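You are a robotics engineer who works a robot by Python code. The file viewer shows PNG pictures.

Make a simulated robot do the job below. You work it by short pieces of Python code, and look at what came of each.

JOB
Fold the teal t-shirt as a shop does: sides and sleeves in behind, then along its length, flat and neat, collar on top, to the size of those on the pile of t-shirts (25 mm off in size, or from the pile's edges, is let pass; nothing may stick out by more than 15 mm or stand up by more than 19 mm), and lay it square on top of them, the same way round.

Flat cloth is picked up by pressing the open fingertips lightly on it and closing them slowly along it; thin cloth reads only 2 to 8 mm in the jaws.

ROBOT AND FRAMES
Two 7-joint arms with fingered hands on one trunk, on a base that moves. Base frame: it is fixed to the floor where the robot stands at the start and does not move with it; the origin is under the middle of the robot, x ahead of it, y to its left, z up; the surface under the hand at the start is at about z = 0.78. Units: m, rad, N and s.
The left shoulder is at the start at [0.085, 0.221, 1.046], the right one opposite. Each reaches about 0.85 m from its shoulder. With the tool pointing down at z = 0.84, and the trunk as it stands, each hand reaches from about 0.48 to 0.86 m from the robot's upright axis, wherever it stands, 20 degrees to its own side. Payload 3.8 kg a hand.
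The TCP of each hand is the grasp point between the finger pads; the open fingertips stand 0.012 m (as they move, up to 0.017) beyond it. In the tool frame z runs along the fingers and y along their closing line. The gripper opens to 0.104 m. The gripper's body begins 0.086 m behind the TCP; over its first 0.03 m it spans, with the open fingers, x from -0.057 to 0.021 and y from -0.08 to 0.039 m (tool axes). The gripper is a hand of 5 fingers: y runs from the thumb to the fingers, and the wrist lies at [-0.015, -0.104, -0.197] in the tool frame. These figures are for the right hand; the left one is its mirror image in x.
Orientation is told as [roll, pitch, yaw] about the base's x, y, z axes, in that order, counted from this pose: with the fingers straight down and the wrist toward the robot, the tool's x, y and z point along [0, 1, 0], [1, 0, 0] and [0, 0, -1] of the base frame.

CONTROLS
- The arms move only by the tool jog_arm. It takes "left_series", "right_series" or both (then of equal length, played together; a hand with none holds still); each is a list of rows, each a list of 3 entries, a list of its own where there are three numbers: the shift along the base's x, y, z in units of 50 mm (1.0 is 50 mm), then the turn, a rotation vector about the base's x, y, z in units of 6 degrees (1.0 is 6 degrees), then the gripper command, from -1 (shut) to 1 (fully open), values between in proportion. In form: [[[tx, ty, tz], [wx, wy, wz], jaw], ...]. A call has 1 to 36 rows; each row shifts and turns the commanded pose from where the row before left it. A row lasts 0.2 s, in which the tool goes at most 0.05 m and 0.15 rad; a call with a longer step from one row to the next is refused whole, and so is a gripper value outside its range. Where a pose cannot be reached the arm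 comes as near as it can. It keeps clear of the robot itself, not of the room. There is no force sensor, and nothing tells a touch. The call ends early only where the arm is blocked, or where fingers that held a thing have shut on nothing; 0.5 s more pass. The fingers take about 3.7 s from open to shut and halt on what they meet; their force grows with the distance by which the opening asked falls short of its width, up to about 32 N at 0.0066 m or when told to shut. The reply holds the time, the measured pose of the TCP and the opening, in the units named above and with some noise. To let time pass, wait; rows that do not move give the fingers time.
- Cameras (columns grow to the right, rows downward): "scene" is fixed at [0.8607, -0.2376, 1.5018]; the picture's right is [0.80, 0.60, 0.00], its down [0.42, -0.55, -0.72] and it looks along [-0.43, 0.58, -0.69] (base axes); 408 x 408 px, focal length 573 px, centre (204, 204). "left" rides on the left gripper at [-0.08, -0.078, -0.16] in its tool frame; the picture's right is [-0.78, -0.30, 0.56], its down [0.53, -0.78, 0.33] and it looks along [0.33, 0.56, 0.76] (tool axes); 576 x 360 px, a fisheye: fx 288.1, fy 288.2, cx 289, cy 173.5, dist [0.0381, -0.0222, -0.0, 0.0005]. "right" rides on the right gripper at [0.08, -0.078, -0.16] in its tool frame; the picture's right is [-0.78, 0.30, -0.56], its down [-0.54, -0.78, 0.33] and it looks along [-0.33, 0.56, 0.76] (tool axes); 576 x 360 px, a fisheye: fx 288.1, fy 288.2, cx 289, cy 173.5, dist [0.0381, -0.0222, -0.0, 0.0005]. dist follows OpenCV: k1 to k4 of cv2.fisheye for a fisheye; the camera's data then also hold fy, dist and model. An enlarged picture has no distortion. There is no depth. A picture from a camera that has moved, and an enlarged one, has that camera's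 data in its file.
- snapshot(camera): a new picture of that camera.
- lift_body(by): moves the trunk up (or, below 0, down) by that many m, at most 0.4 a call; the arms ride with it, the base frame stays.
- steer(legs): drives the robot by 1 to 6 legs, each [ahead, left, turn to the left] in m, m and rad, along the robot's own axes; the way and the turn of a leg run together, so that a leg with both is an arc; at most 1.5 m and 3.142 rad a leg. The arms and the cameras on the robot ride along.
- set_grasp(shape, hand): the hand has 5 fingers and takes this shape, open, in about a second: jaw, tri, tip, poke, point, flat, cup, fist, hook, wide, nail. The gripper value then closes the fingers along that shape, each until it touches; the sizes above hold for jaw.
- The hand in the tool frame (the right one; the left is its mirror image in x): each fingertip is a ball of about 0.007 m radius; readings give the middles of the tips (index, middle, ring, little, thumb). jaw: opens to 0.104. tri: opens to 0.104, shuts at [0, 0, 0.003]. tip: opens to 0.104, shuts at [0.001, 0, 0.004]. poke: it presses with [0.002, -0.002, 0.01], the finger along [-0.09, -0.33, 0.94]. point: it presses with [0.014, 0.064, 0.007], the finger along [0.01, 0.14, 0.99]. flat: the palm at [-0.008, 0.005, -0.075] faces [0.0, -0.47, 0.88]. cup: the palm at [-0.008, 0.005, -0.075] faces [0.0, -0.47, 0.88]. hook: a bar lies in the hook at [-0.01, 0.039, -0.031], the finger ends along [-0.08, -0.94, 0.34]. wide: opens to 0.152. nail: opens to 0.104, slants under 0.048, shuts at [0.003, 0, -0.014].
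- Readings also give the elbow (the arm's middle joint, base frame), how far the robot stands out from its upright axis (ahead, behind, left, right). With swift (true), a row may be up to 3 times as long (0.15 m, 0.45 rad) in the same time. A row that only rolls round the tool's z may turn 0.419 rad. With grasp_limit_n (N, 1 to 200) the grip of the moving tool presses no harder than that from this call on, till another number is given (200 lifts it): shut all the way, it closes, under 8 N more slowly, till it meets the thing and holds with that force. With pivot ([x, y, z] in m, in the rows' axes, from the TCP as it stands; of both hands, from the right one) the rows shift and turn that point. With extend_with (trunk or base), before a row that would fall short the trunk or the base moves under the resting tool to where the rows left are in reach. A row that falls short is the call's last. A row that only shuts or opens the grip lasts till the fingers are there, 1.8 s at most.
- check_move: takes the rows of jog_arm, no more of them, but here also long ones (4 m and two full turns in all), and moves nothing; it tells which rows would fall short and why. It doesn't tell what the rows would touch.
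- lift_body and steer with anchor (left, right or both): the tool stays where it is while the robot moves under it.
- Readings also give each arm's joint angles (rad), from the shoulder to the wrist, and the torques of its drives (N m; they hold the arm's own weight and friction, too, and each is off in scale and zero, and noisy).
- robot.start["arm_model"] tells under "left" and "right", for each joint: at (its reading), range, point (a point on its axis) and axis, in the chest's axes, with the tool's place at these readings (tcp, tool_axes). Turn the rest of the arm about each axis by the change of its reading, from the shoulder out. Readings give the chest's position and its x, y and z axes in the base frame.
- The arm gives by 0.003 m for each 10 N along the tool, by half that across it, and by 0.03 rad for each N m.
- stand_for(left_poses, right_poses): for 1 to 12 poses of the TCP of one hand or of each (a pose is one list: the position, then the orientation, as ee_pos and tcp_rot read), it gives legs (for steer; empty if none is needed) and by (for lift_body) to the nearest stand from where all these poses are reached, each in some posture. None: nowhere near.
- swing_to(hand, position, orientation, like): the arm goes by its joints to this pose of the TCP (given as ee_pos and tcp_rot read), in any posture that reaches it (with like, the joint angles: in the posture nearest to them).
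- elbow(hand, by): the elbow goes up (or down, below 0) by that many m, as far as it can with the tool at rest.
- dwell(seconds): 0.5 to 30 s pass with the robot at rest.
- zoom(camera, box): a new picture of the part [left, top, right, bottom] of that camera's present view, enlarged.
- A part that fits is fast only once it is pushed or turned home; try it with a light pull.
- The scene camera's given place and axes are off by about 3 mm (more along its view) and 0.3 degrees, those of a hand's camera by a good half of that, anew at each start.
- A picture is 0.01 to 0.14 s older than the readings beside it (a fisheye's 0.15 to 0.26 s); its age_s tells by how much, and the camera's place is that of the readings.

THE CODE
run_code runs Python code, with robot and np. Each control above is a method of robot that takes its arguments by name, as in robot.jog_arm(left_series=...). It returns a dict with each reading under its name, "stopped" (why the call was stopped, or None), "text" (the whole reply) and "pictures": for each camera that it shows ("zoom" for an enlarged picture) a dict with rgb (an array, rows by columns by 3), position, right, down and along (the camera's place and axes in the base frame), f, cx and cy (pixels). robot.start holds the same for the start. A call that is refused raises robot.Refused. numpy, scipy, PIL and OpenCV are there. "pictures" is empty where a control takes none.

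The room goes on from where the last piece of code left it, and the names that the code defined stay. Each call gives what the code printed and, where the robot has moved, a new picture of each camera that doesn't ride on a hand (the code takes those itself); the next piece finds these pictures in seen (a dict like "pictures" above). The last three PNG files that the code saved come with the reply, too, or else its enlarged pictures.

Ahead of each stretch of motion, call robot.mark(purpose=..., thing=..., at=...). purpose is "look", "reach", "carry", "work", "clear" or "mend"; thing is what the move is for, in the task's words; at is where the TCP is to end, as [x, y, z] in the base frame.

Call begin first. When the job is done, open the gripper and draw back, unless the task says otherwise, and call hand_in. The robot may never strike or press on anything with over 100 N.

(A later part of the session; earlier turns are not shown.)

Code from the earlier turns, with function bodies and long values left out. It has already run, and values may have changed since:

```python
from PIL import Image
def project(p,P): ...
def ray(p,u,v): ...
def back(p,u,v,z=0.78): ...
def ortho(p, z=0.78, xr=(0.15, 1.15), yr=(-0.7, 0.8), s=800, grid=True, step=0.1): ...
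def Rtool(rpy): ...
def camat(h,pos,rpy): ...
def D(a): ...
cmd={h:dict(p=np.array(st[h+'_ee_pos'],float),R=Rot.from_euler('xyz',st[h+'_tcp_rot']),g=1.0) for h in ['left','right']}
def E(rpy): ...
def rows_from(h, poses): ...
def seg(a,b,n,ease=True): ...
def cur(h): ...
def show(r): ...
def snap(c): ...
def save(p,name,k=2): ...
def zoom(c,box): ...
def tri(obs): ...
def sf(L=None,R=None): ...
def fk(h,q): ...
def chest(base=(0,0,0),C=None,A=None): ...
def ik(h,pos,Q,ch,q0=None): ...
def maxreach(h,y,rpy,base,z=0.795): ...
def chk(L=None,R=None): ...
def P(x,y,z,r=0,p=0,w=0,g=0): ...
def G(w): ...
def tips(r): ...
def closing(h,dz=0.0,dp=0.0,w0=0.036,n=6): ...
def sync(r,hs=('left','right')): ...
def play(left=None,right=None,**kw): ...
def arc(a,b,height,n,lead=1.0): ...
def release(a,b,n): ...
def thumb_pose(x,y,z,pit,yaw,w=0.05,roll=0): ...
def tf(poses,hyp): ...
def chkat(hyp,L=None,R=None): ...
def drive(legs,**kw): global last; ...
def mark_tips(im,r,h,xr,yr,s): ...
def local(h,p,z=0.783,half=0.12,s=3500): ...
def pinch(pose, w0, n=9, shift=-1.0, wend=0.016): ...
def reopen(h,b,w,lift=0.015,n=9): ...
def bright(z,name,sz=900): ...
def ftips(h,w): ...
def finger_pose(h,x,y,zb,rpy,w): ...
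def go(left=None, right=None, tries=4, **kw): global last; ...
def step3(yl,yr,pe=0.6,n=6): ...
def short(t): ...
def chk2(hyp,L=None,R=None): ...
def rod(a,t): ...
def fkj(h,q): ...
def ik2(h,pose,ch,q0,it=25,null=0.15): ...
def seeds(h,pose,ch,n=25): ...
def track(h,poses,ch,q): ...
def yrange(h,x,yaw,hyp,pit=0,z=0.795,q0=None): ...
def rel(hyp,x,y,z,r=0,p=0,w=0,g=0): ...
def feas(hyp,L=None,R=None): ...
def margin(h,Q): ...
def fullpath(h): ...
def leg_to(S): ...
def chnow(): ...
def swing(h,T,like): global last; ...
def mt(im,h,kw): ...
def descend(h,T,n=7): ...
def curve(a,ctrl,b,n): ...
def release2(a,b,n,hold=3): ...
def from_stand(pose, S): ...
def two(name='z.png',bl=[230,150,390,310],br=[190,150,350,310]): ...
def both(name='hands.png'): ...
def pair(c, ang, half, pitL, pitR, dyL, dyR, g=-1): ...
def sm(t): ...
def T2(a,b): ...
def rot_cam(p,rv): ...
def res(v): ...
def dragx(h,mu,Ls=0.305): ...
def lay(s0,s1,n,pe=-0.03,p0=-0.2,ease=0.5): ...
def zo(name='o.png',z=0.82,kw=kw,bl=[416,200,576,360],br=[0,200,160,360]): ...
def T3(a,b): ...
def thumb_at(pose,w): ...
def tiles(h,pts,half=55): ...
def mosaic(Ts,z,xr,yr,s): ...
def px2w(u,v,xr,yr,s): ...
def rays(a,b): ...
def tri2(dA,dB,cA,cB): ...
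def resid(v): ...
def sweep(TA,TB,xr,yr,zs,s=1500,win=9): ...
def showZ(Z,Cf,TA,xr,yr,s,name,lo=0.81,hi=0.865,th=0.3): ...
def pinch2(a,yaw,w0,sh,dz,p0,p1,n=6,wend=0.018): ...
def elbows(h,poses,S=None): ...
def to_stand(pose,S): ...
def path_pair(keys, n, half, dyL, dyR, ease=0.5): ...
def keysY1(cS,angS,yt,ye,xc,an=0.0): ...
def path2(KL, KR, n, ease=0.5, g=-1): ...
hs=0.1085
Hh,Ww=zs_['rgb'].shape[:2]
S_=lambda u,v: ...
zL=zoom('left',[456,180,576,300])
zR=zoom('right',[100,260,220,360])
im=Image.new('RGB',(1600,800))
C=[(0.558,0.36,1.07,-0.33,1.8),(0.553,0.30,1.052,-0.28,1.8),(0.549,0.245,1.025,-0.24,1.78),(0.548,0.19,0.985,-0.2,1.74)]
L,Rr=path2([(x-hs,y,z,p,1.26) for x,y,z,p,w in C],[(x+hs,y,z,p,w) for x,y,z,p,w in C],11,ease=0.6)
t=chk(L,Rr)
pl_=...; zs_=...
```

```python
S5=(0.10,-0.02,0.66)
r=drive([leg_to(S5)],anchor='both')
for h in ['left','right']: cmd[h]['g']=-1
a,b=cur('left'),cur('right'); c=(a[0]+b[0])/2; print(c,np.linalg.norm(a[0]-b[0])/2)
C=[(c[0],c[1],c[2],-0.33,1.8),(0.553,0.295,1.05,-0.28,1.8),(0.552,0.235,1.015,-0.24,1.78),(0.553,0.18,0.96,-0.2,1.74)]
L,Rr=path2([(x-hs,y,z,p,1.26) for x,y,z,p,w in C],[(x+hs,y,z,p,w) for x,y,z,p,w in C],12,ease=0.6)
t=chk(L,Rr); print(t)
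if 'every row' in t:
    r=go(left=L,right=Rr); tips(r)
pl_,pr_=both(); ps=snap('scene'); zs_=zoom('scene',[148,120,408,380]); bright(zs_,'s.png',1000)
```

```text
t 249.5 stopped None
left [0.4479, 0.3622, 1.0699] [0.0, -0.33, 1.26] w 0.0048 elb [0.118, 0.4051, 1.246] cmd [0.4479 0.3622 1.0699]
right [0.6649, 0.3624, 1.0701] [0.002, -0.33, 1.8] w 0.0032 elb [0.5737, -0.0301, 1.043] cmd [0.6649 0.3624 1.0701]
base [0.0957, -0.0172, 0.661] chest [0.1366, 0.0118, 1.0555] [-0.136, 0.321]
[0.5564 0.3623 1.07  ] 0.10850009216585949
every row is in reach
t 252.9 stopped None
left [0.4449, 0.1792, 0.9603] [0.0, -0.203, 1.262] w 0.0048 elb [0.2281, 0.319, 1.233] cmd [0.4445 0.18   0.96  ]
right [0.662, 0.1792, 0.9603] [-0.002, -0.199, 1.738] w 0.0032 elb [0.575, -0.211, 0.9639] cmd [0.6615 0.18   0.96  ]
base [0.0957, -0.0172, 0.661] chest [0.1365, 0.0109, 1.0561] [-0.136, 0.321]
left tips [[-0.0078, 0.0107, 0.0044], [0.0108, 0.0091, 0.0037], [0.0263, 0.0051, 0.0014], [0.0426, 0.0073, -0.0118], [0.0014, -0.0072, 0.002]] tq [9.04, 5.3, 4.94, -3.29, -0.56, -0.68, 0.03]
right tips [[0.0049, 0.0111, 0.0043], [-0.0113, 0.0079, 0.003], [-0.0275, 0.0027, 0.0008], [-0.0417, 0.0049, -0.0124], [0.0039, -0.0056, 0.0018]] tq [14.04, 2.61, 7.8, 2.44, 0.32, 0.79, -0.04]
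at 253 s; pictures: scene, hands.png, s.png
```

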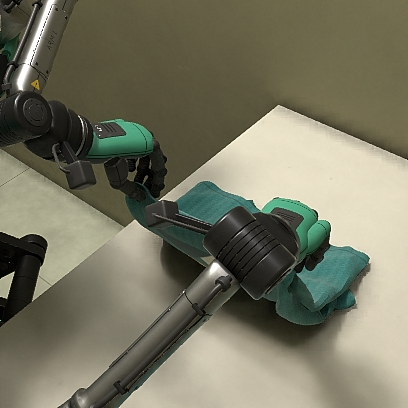

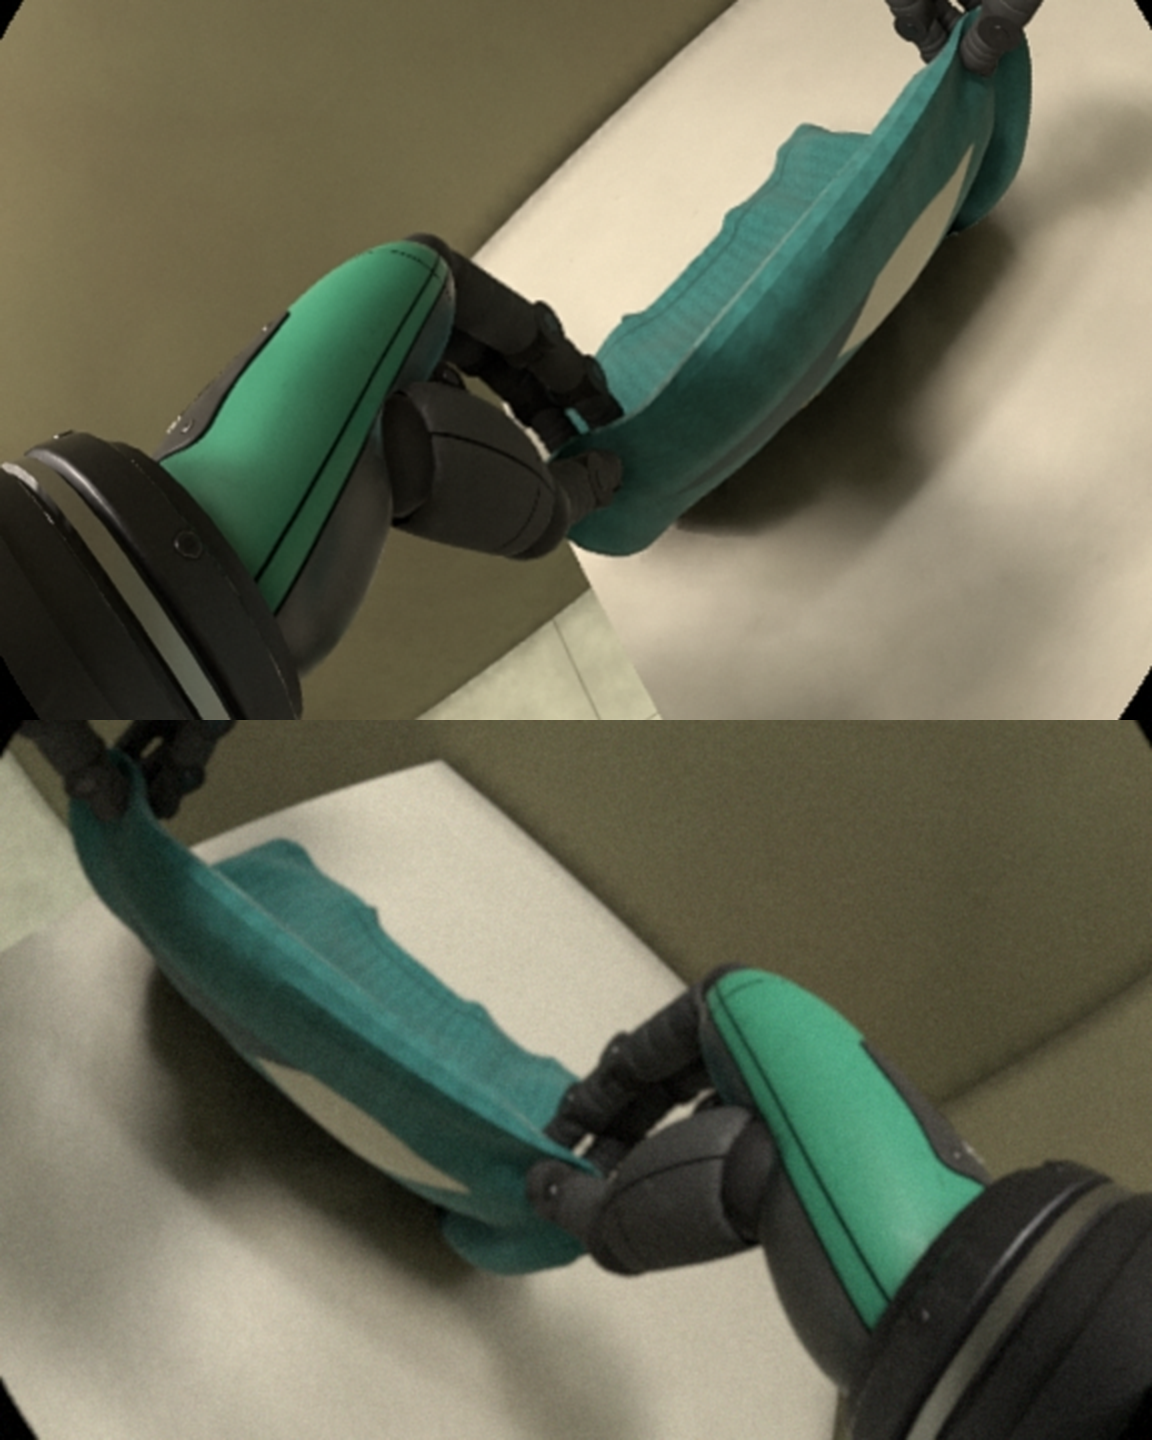

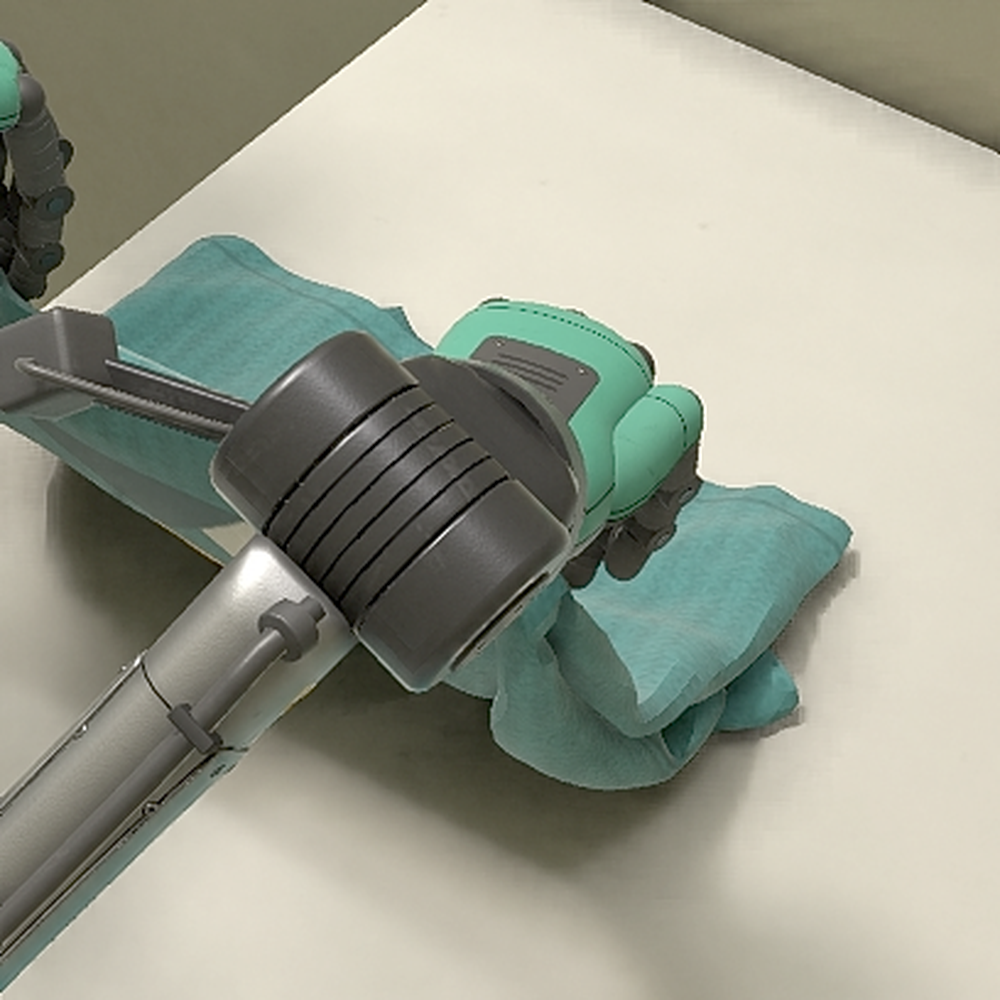

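```python
C=[(0.553,0.18,0.96,-0.2,1.74),(0.555,0.132,0.915,-0.16,1.68),(0.557,0.10,0.86,-0.12,1.6),(0.558,0.083,0.815,-0.1,1.55)]
L,Rr=path2([(x-hs,y,z,p,1.24) for x,y,z,p,w in C],[(x+hs,y,z,p,w) for x,y,z,p,w in C],10,ease=0.6)
t=chk(L,Rr); print(t)
if 'every row' in t:
    r=go(left=L,right=Rr); tips(r)
pl_,pr_=both(); ps=snap('scene'); zs_=zoom('scene',[108,130,408,408]); bright(zs_,'s.png',1000)
ortho(ps,z=0.80,xr=(0.33,0.8),yr=(0.0,0.52),s=1800,step=0.05).save('o.png')
```

```text
every row is in reach
t 255.5 stopped None
left [0.4494, 0.0818, 0.8155] [-0.003, -0.106, 1.243] w 0.0052 elb [0.3141, 0.2791, 1.074] cmd [0.4495 0.083  0.815 ]
right [0.667, 0.0814, 0.8154] [-0.002, -0.1, 1.553] w 0.0032 elb [0.5192, -0.33, 0.9891] cmd [0.6665 0.083  0.815 ]
base [0.0957, -0.0172, 0.661] chest [0.1364, 0.0112, 1.0553] [-0.136, 0.321]
left tips [[-0.0058, 0.0102, 0.0044], [0.0108, 0.0091, 0.0037], [0.0263, 0.0051, 0.0014], [0.0426, 0.0073, -0.0118], [0.0022, -0.0067, 0.0018]] tq [9.33, 0.85, 6.03, -0.11, -0.2, -0.63, -0.04]
right tips [[0.0049, 0.0111, 0.0043], [-0.0113, 0.0079, 0.003], [-0.0275, 0.0027, 0.0008], [-0.0417, 0.0049, -0.0124], [0.0039, -0.0056, 0.0018]] tq [9.51, 7.73, 8.42, 1.52, 0.08, 0.65, -0.05]
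at 256 s; pictures: scene, hands.png, s.png, o.png
```

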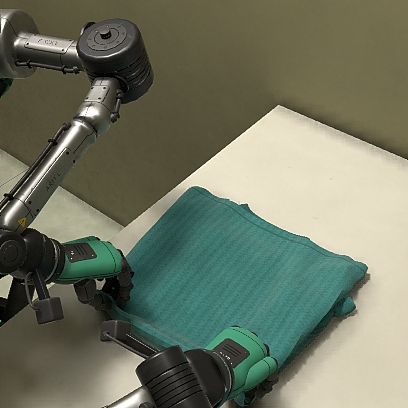

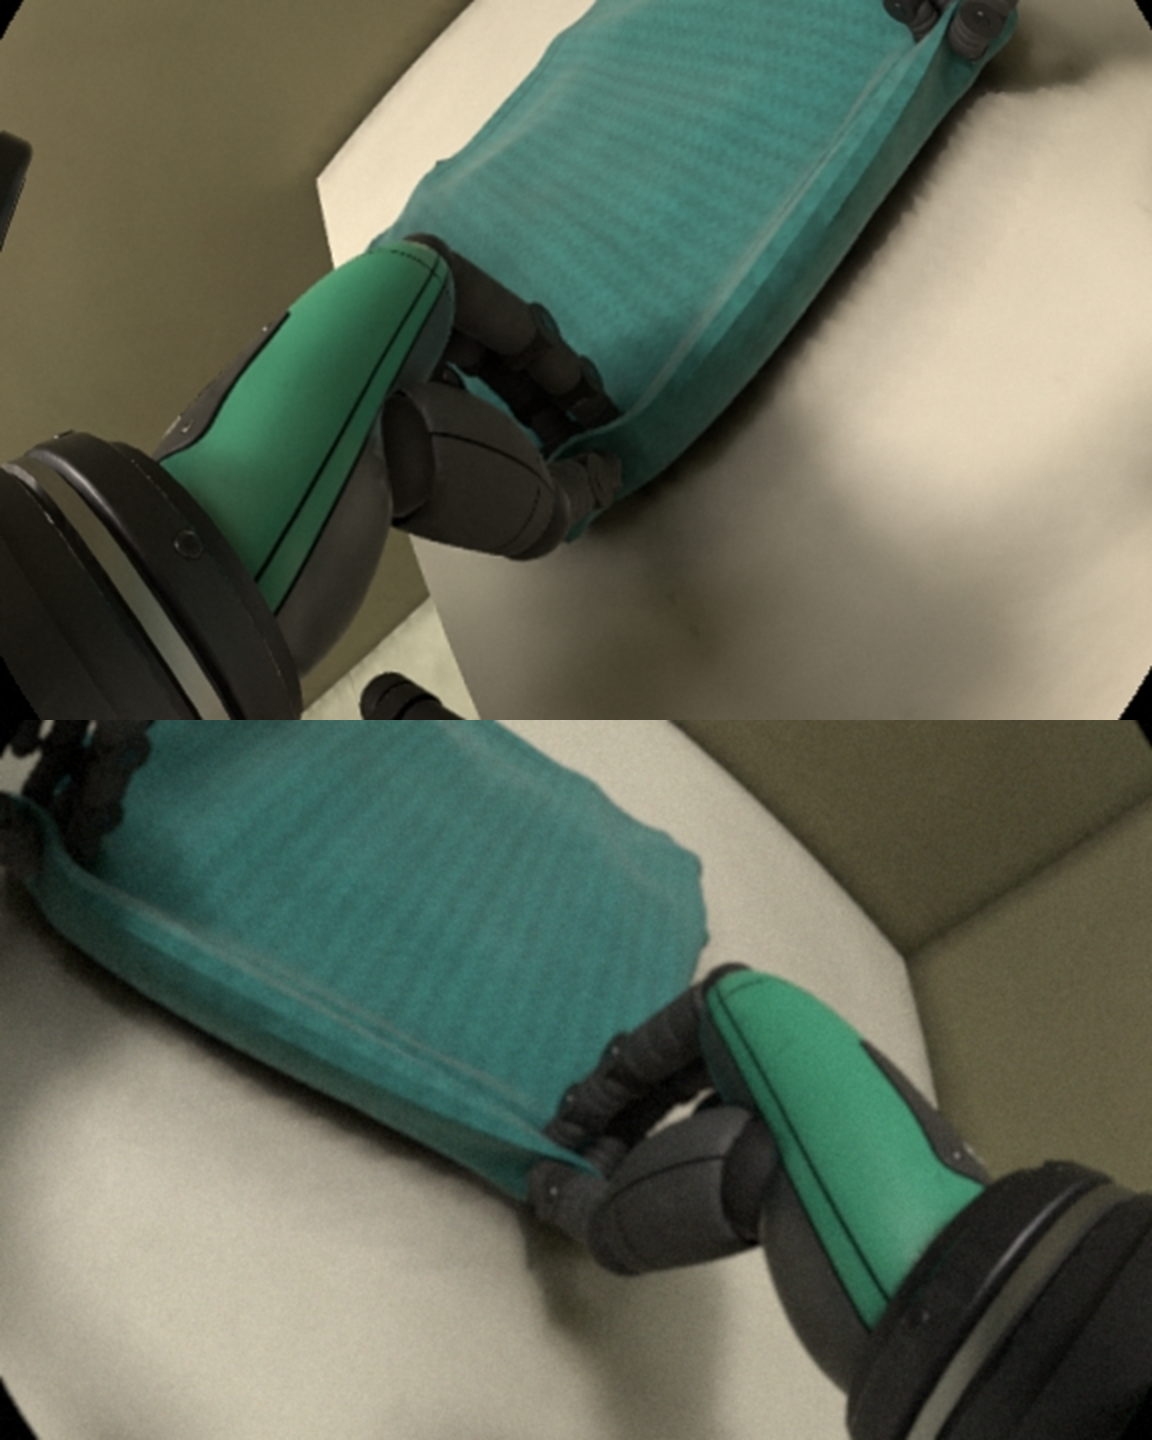

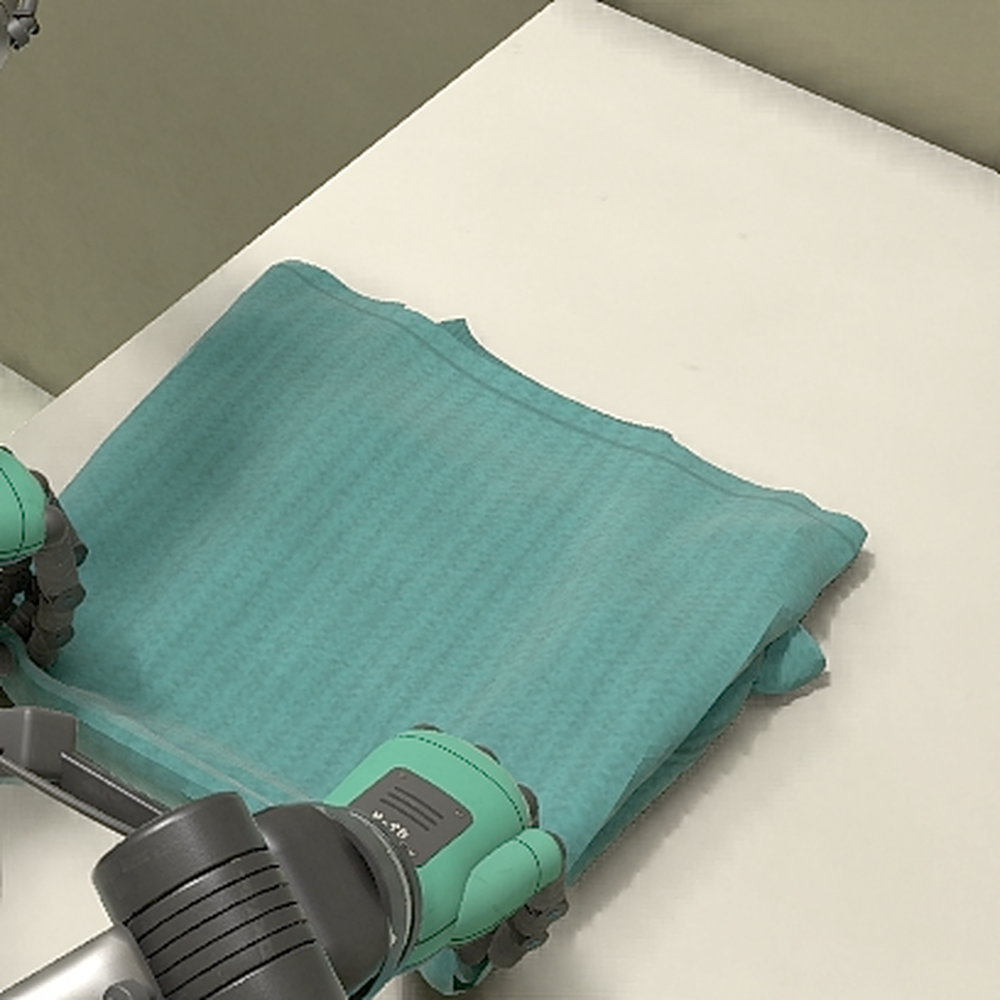

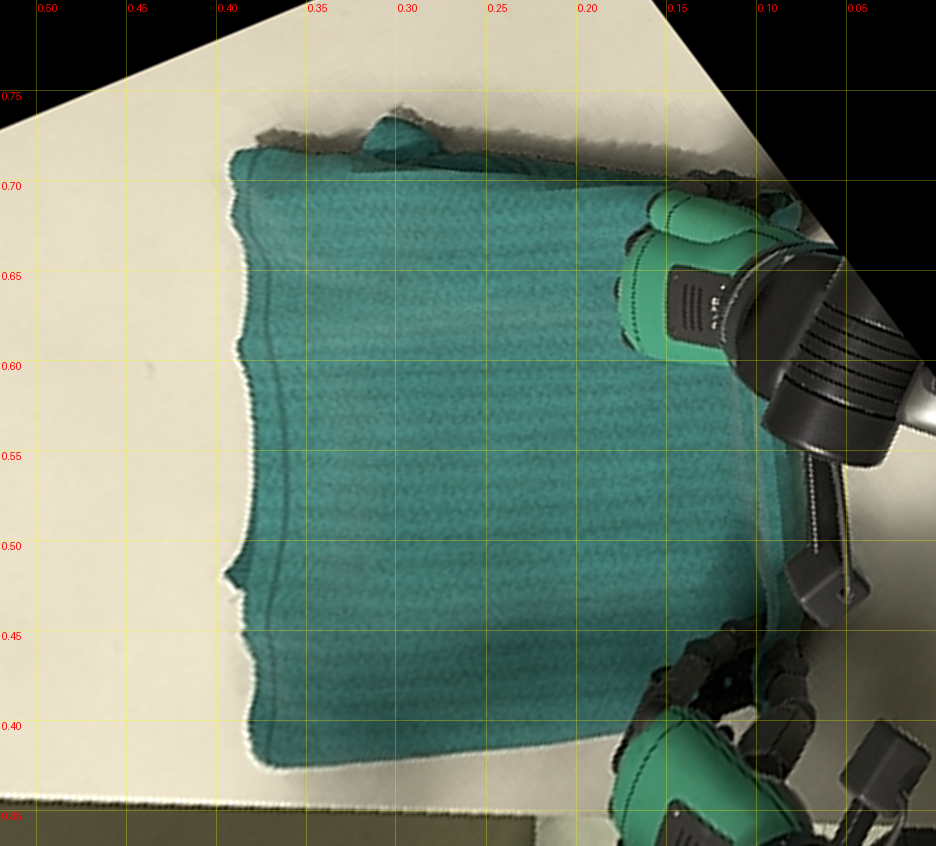

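```python
aL=cur('left'); aR=cur('right'); w0=0.04
HL=P(0.435,0.378,0.86,0,0.0,1.35,G(w0)); HR=P(0.672,0.383,0.86,0,0.0,1.55,G(w0))
def rel_arc(a,b,n,h=0.06,hold=3,w1=0.035):
    o=[(a[0],a[1],G(w)) for w in np.linspace(0.018,w1*0.8,hold)]
    a2=(a[0],a[1],G(w1)); return o+curve(a2,a[0]+[0,0,h*2],b,n)
L=rel_arc(aL,HL,13,0.05); Rr=rel_arc(aR,HR,13,0.05); t=chk(L,Rr); print(t)
if 'every row' in t:
    robot.mark(purpose='mend',thing='hem of the teal t-shirt, to open the lengthwise fold',at=[0.672,0.383,0.80])
    r=go(left=L,right=Rr)
    pl_,pr_=both(); ps=snap('scene')
    kw=dict(xr=(0.34,0.78),yr=(0.26,0.48),s=2000,step=0.02)
    a=ortho(pl_,z=0.805,**kw); b=ortho(pr_,z=0.805,**kw); c=ortho(ps,z=0.805,**kw)
    im=Image.new('RGB',(a.width*3,a.height)); im.paste(a,(0,0)); im.paste(b,(a.width,0)); im.paste(c,(2*a.width,0)); im.save('o.png')
    two()
```

```text
every row is in reach
t 260.8 stopped None
left [0.4358, 0.3767, 0.8598] [0.002, -0.003, 1.351] w 0.0392 elb [0.1409, 0.4619, 1.1448] cmd [0.435 0.378 0.86 ]
right [0.6723, 0.3816, 0.8602] [0.0, -0.002, 1.55] w 0.04 elb [0.5569, -0.0141, 0.9699] cmd [0.672 0.383 0.86 ]
base [0.0957, -0.0172, 0.661] chest [0.1366, 0.0112, 1.0552] [-0.136, 0.321]
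at 261 s; pictures: scene, hands.png, o.png, z.png
```

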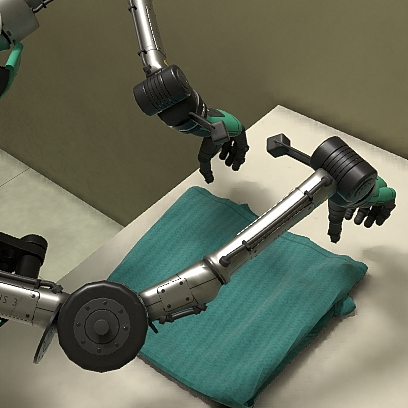

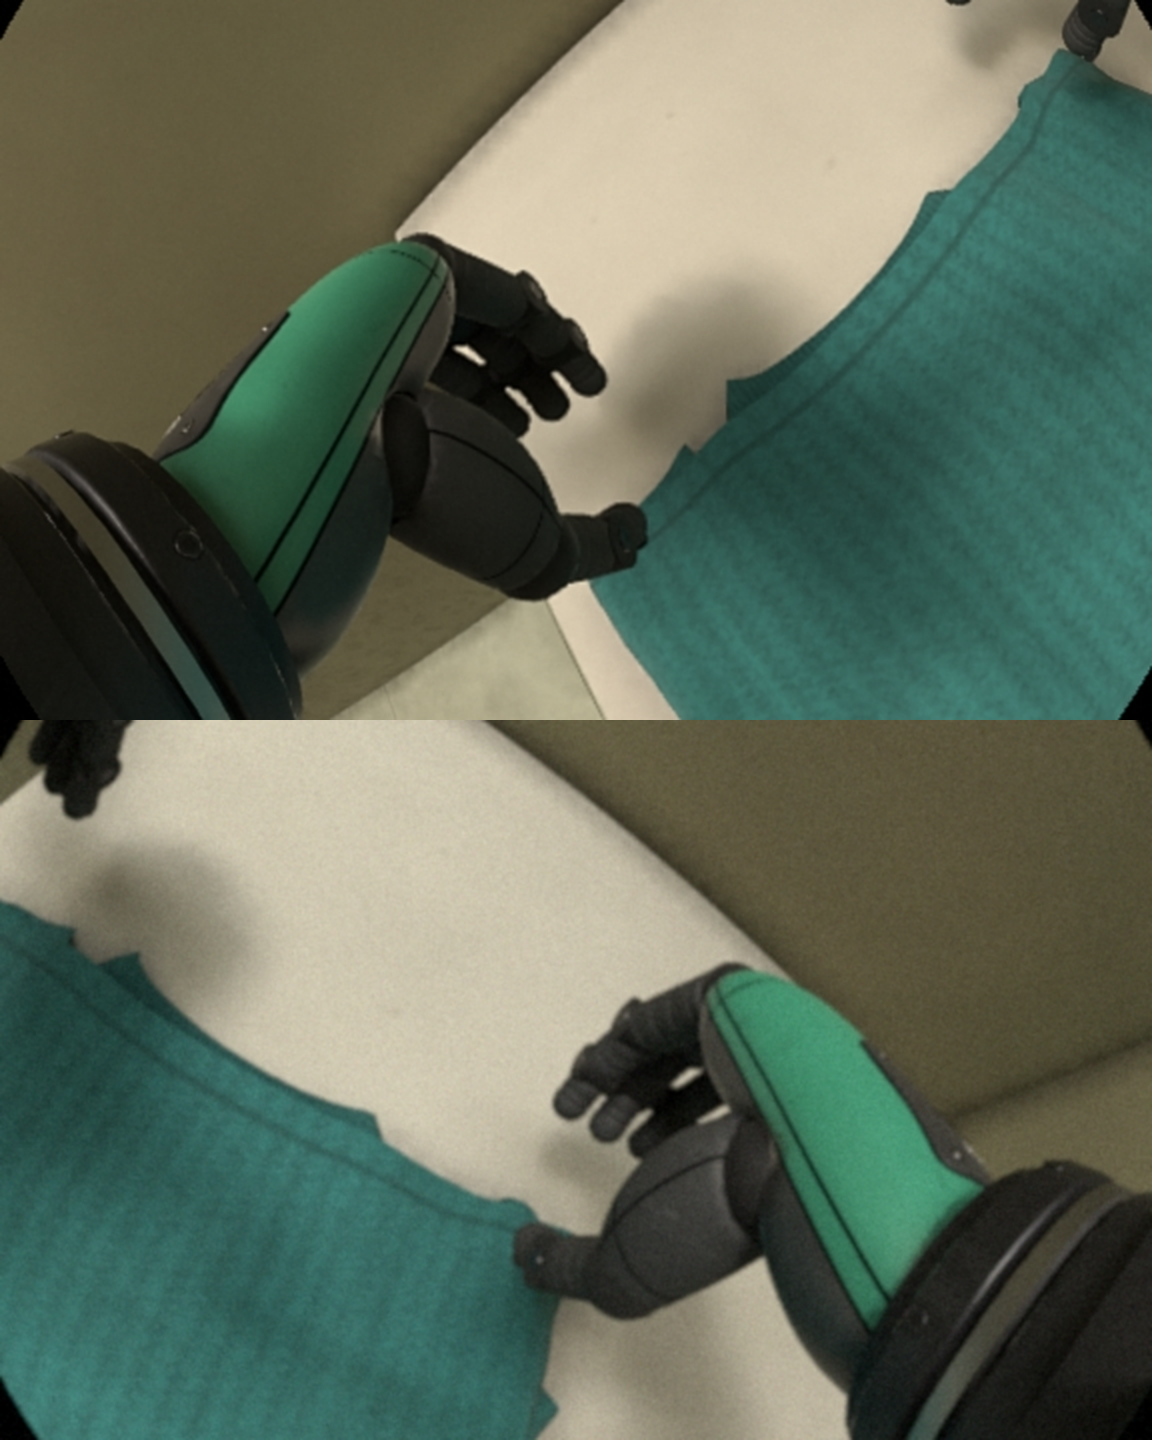

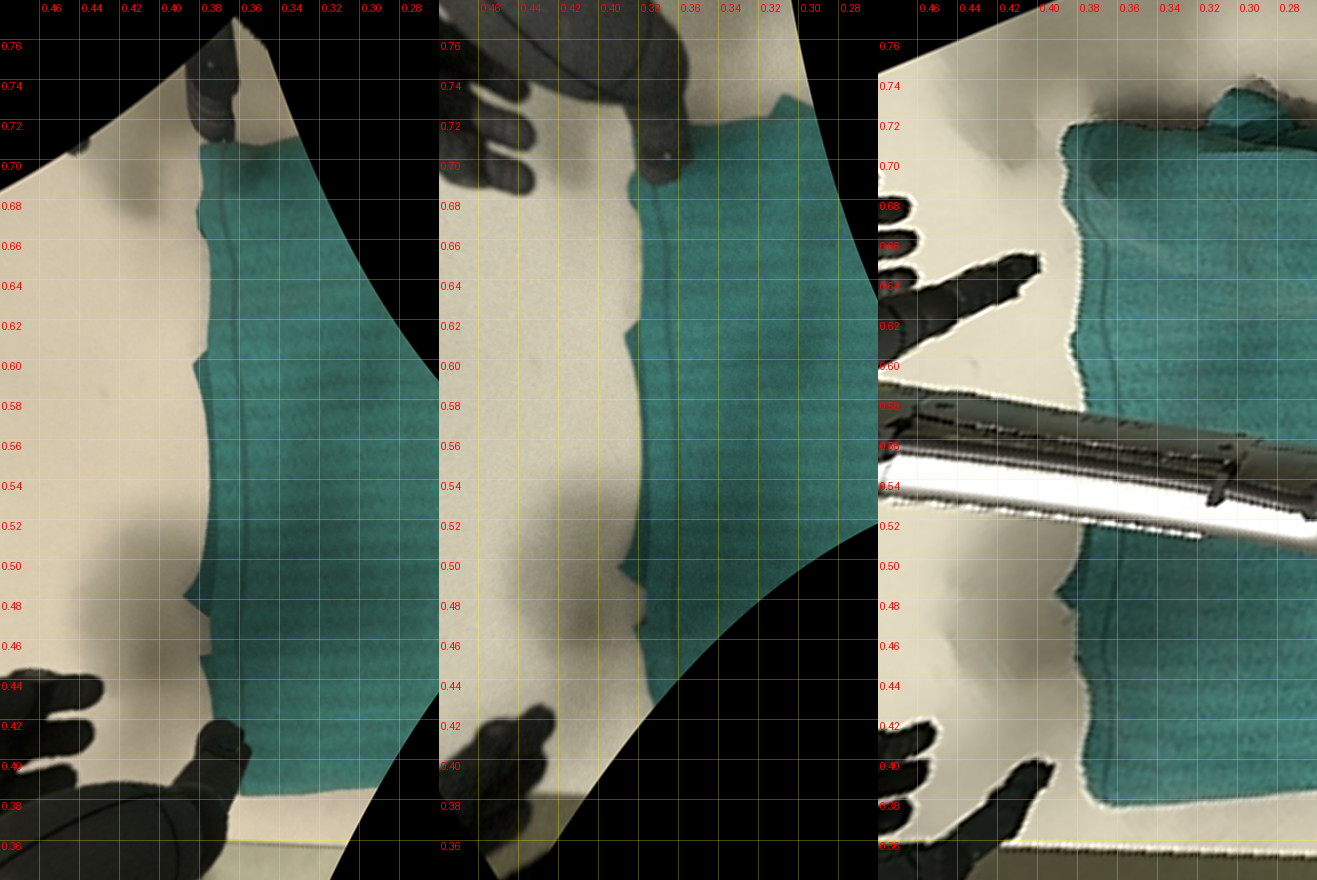

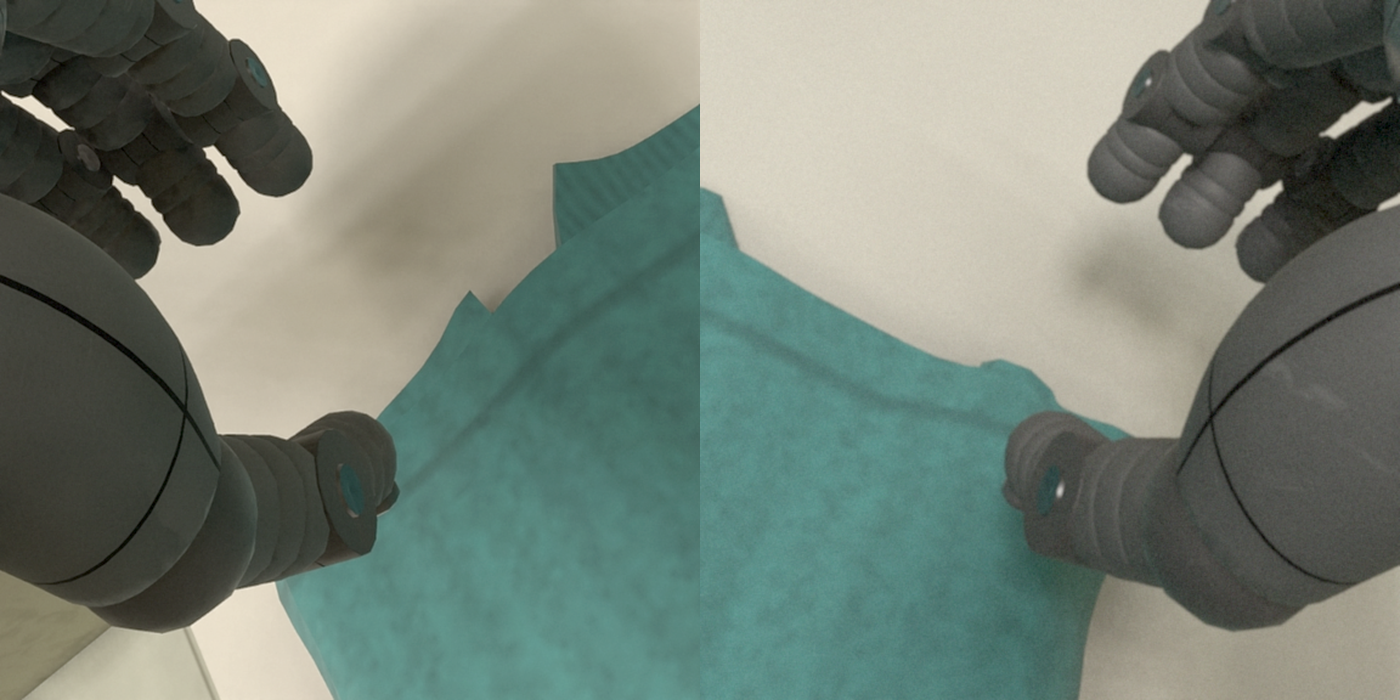

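```python
w0=0.04
TL=P(0.422,0.374,0.800,0,0.06,1.35,G(w0)); TR=P(0.682,0.383,0.798,0,0.06,1.55,G(w0))
L=descend('left',TL,7); Rr=descend('right',TR,7)
L+=pinch2(TL,1.35,w0,-0.018,0,0.06,0.1); Rr+=pinch2(TR,1.55,w0,-0.018,0,0.06,0.1)
L.append((L[-1][0],L[-1][1],-1)); Rr.append((Rr[-1][0],Rr[-1][1],-1))
t=chk(L,Rr); print(t)
if 'every row' in t:
    r=go(left=L[:7],right=Rr[:7]); tips(r); two('z0.png')
    r=go(left=L[7:],right=Rr[7:],grasp_limit_n=14); tips(r); two()
    zs_=zoom('scene',[148,130,408,390]); bright(zs_,'s.png',1000)
```

```text
every row is in reach
t 262.6 stopped None
left [0.4233, 0.3737, 0.8] [-0.002, 0.058, 1.349] w 0.0394 elb [0.1408, 0.471, 1.1189] cmd [0.422 0.374 0.8  ]
right [0.6824, 0.3817, 0.7978] [-0.002, 0.059, 1.551] w 0.04 elb [0.5459, -0.0021, 0.956] cmd [0.682 0.383 0.798]
base [0.0957, -0.0172, 0.661] chest [0.1366, 0.0113, 1.0553] [-0.136, 0.321]
left tips [[-0.0058, 0.0274, 0.004], [0.0108, 0.0267, 0.0038], [0.0285, 0.0274, 0.0015], [0.0423, 0.0301, -0.0125], [-0.0001, -0.0278, 0.0031]] tq [11.8, -0.72, 6.01, -0.72, -0.63, -0.38, 0.1]
right tips [[0.0055, 0.0269, 0.0036], [-0.011, 0.0262, 0.0041], [-0.0282, 0.0269, 0.0014], [-0.0425, 0.0289, -0.0117], [0.0006, -0.0274, 0.0026]] tq [19.21, -0.91, 5.82, 5.29, 0.21, 0.54, 0.02]
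t 264.8 stopped None
left [0.4189, 0.3559, 0.8] [-0.002, 0.099, 1.353] w 0.0108 elb [0.1431, 0.471, 1.1171] cmd [0.4181 0.3564 0.8   ]
right [0.6821, 0.3638, 0.7978] [0.003, 0.098, 1.551] w 0.014 elb [0.551, -0.0129, 0.9538] cmd [0.6816 0.365  0.798 ]
base [0.0957, -0.0172, 0.661] chest [0.1365, 0.0112, 1.0554] [-0.136, 0.321]
left tips [[-0.0062, 0.0089, 0.0022], [0.0114, 0.0098, 0.0016], [0.0278, 0.01, 0.0003], [0.0431, 0.0118, -0.0122], [-0.0012, -0.0008, -0.0021]] tq [12.1, -0.12, 6.3, -0.55, -0.51, -0.3, 0.0]
right tips [[0.0061, 0.011, 0.0028], [-0.0113, 0.0128, 0.0031], [-0.0276, 0.0111, 0.0008], [-0.0432, 0.0122, -0.0115], [0.0011, -0.0039, -0.0017]] tq [19.35, -1.43, 6.0, 4.95, 0.24, 0.5, 0.01]
at 266 s; pictures: scene, z0.png, z.png, s.png
```

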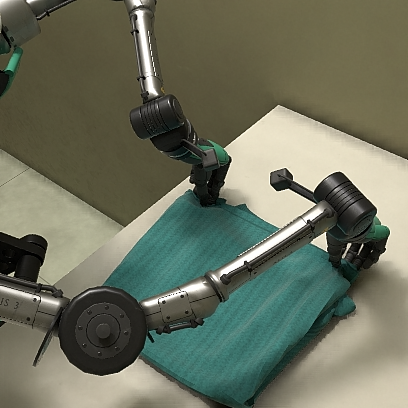

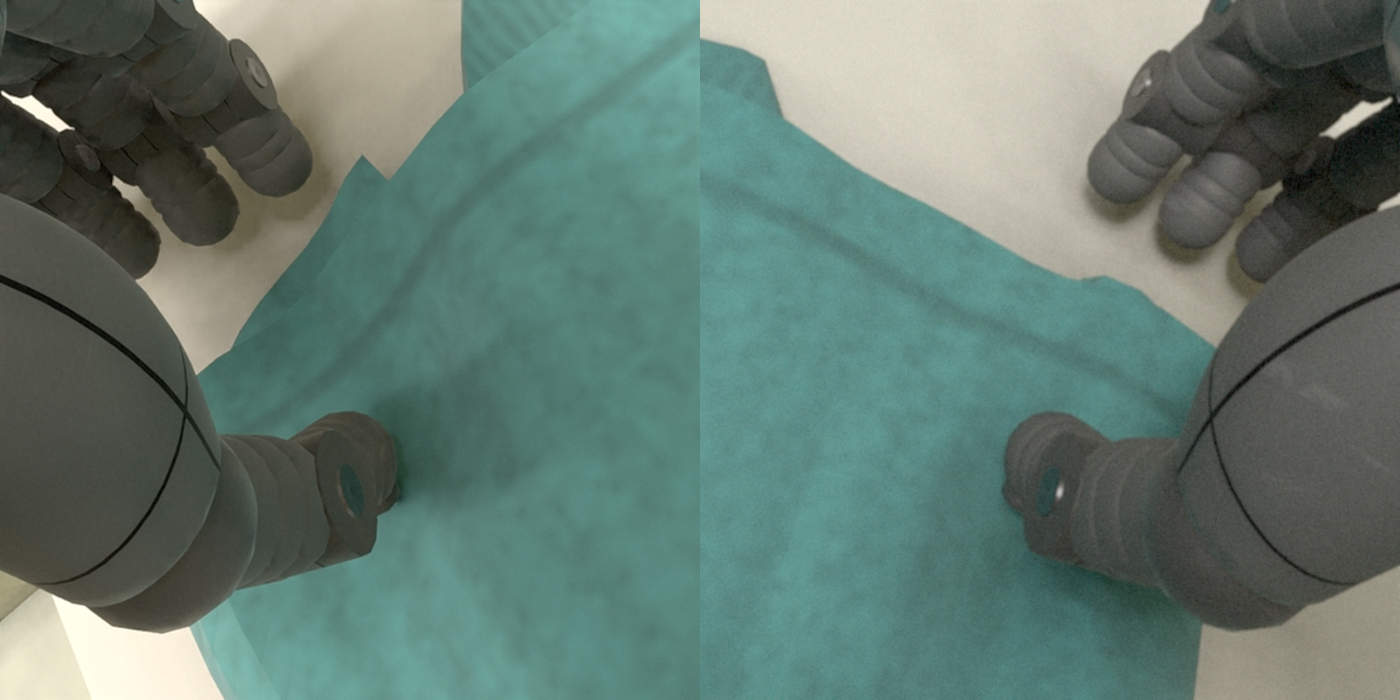

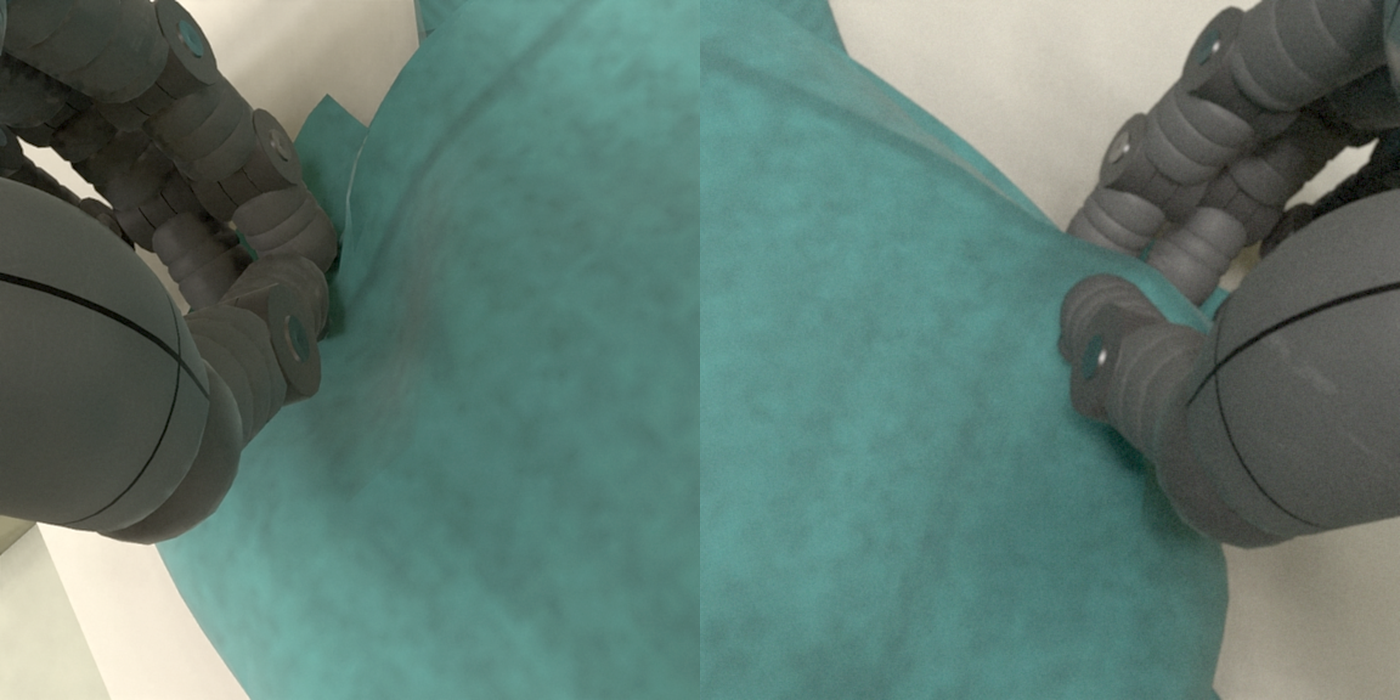

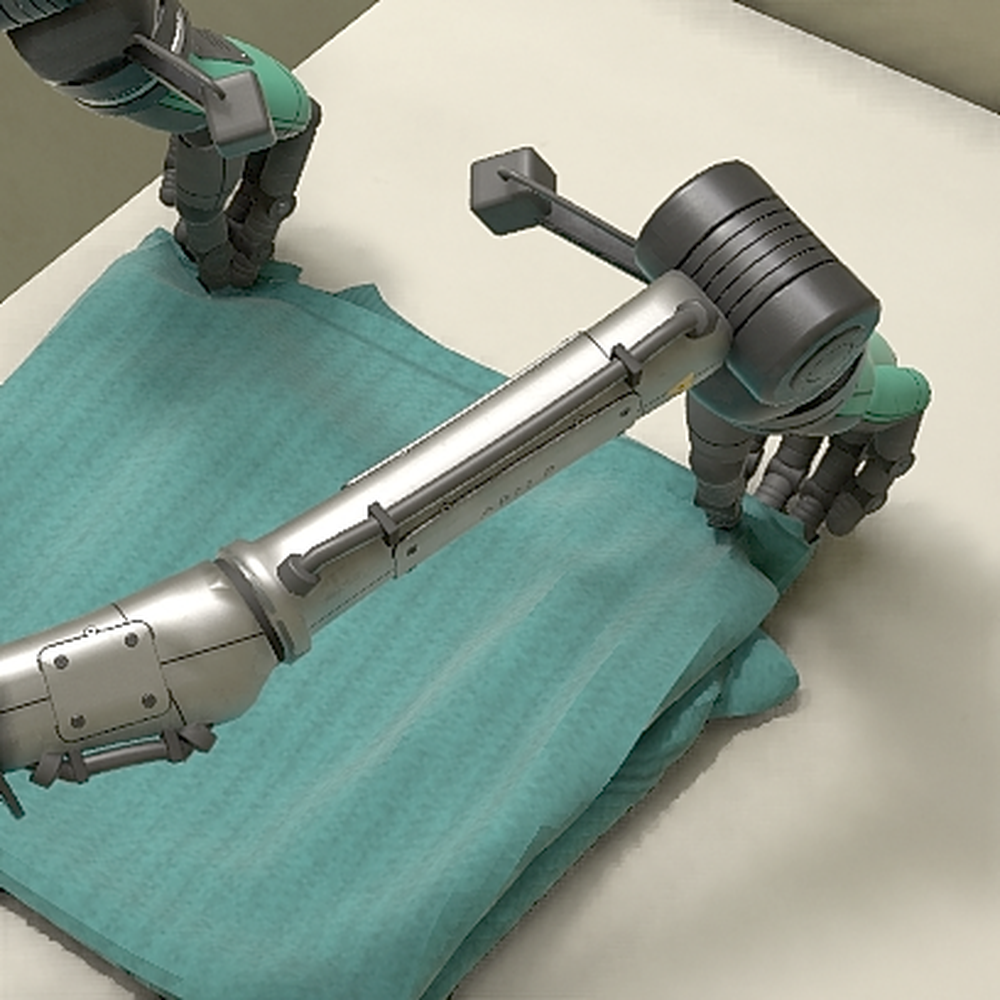

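```python
aL=cur('left'); w0=0.046
m=P(0.420,0.366,0.822,0,0.06,1.35,G(0.035))
TL=P(0.421,0.366,0.7945,0,0.08,1.35,G(w0))
L=[(aL[0]+[0,0.002,0.006],aL[1],G(0.018))]+seg((aL[0]+[0,0.002,0.006],aL[1],G(0.018)),m,3)+[P(0.42,0.366,0.82,0,0.07,1.35,G(0.042)),P(0.42,0.366,0.815,0,0.08,1.35,G(w0))]
L+=seg(L[-1],TL,3)
r=go(left=L); tips(r); two('z0.png')
zs_=zoom('scene',[168,160,268,260]); bright(zs_,'s.png',800)
```

```text
t 268.8 stopped None
left [0.4219, 0.3653, 0.7959] [-0.002, 0.077, 1.353] w 0.0438 elb [0.144, 0.471, 1.1161] cmd [0.421  0.366  0.7945]
right [0.6819, 0.3637, 0.7982] [0.002, 0.098, 1.551] w 0.0056 elb [0.551, -0.013, 0.9529] cmd [0.6816 0.365  0.798 ]
base [0.0957, -0.0172, 0.661] chest [0.1364, 0.0112, 1.0546] [-0.136, 0.321]
left tips [[-0.0059, 0.0293, 0.0037], [0.011, 0.0302, 0.0042], [0.0275, 0.0306, 0.0005], [0.0428, 0.0313, -0.0123], [0.0003, -0.0309, 0.0039]] tq [11.14, -0.73, 5.31, -0.62, -0.57, -0.19, -0.02]
right tips [[0.0061, 0.0106, 0.0039], [-0.0116, 0.0113, 0.0043], [-0.0284, 0.0055, 0.0008], [-0.0425, 0.0068, -0.0114], [0.0017, -0.0046, 0.0006]] tq [19.17, -1.24, 6.08, 4.61, 0.28, 0.5, -0.04]
at 269 s; pictures: scene, z0.png, s.png
```

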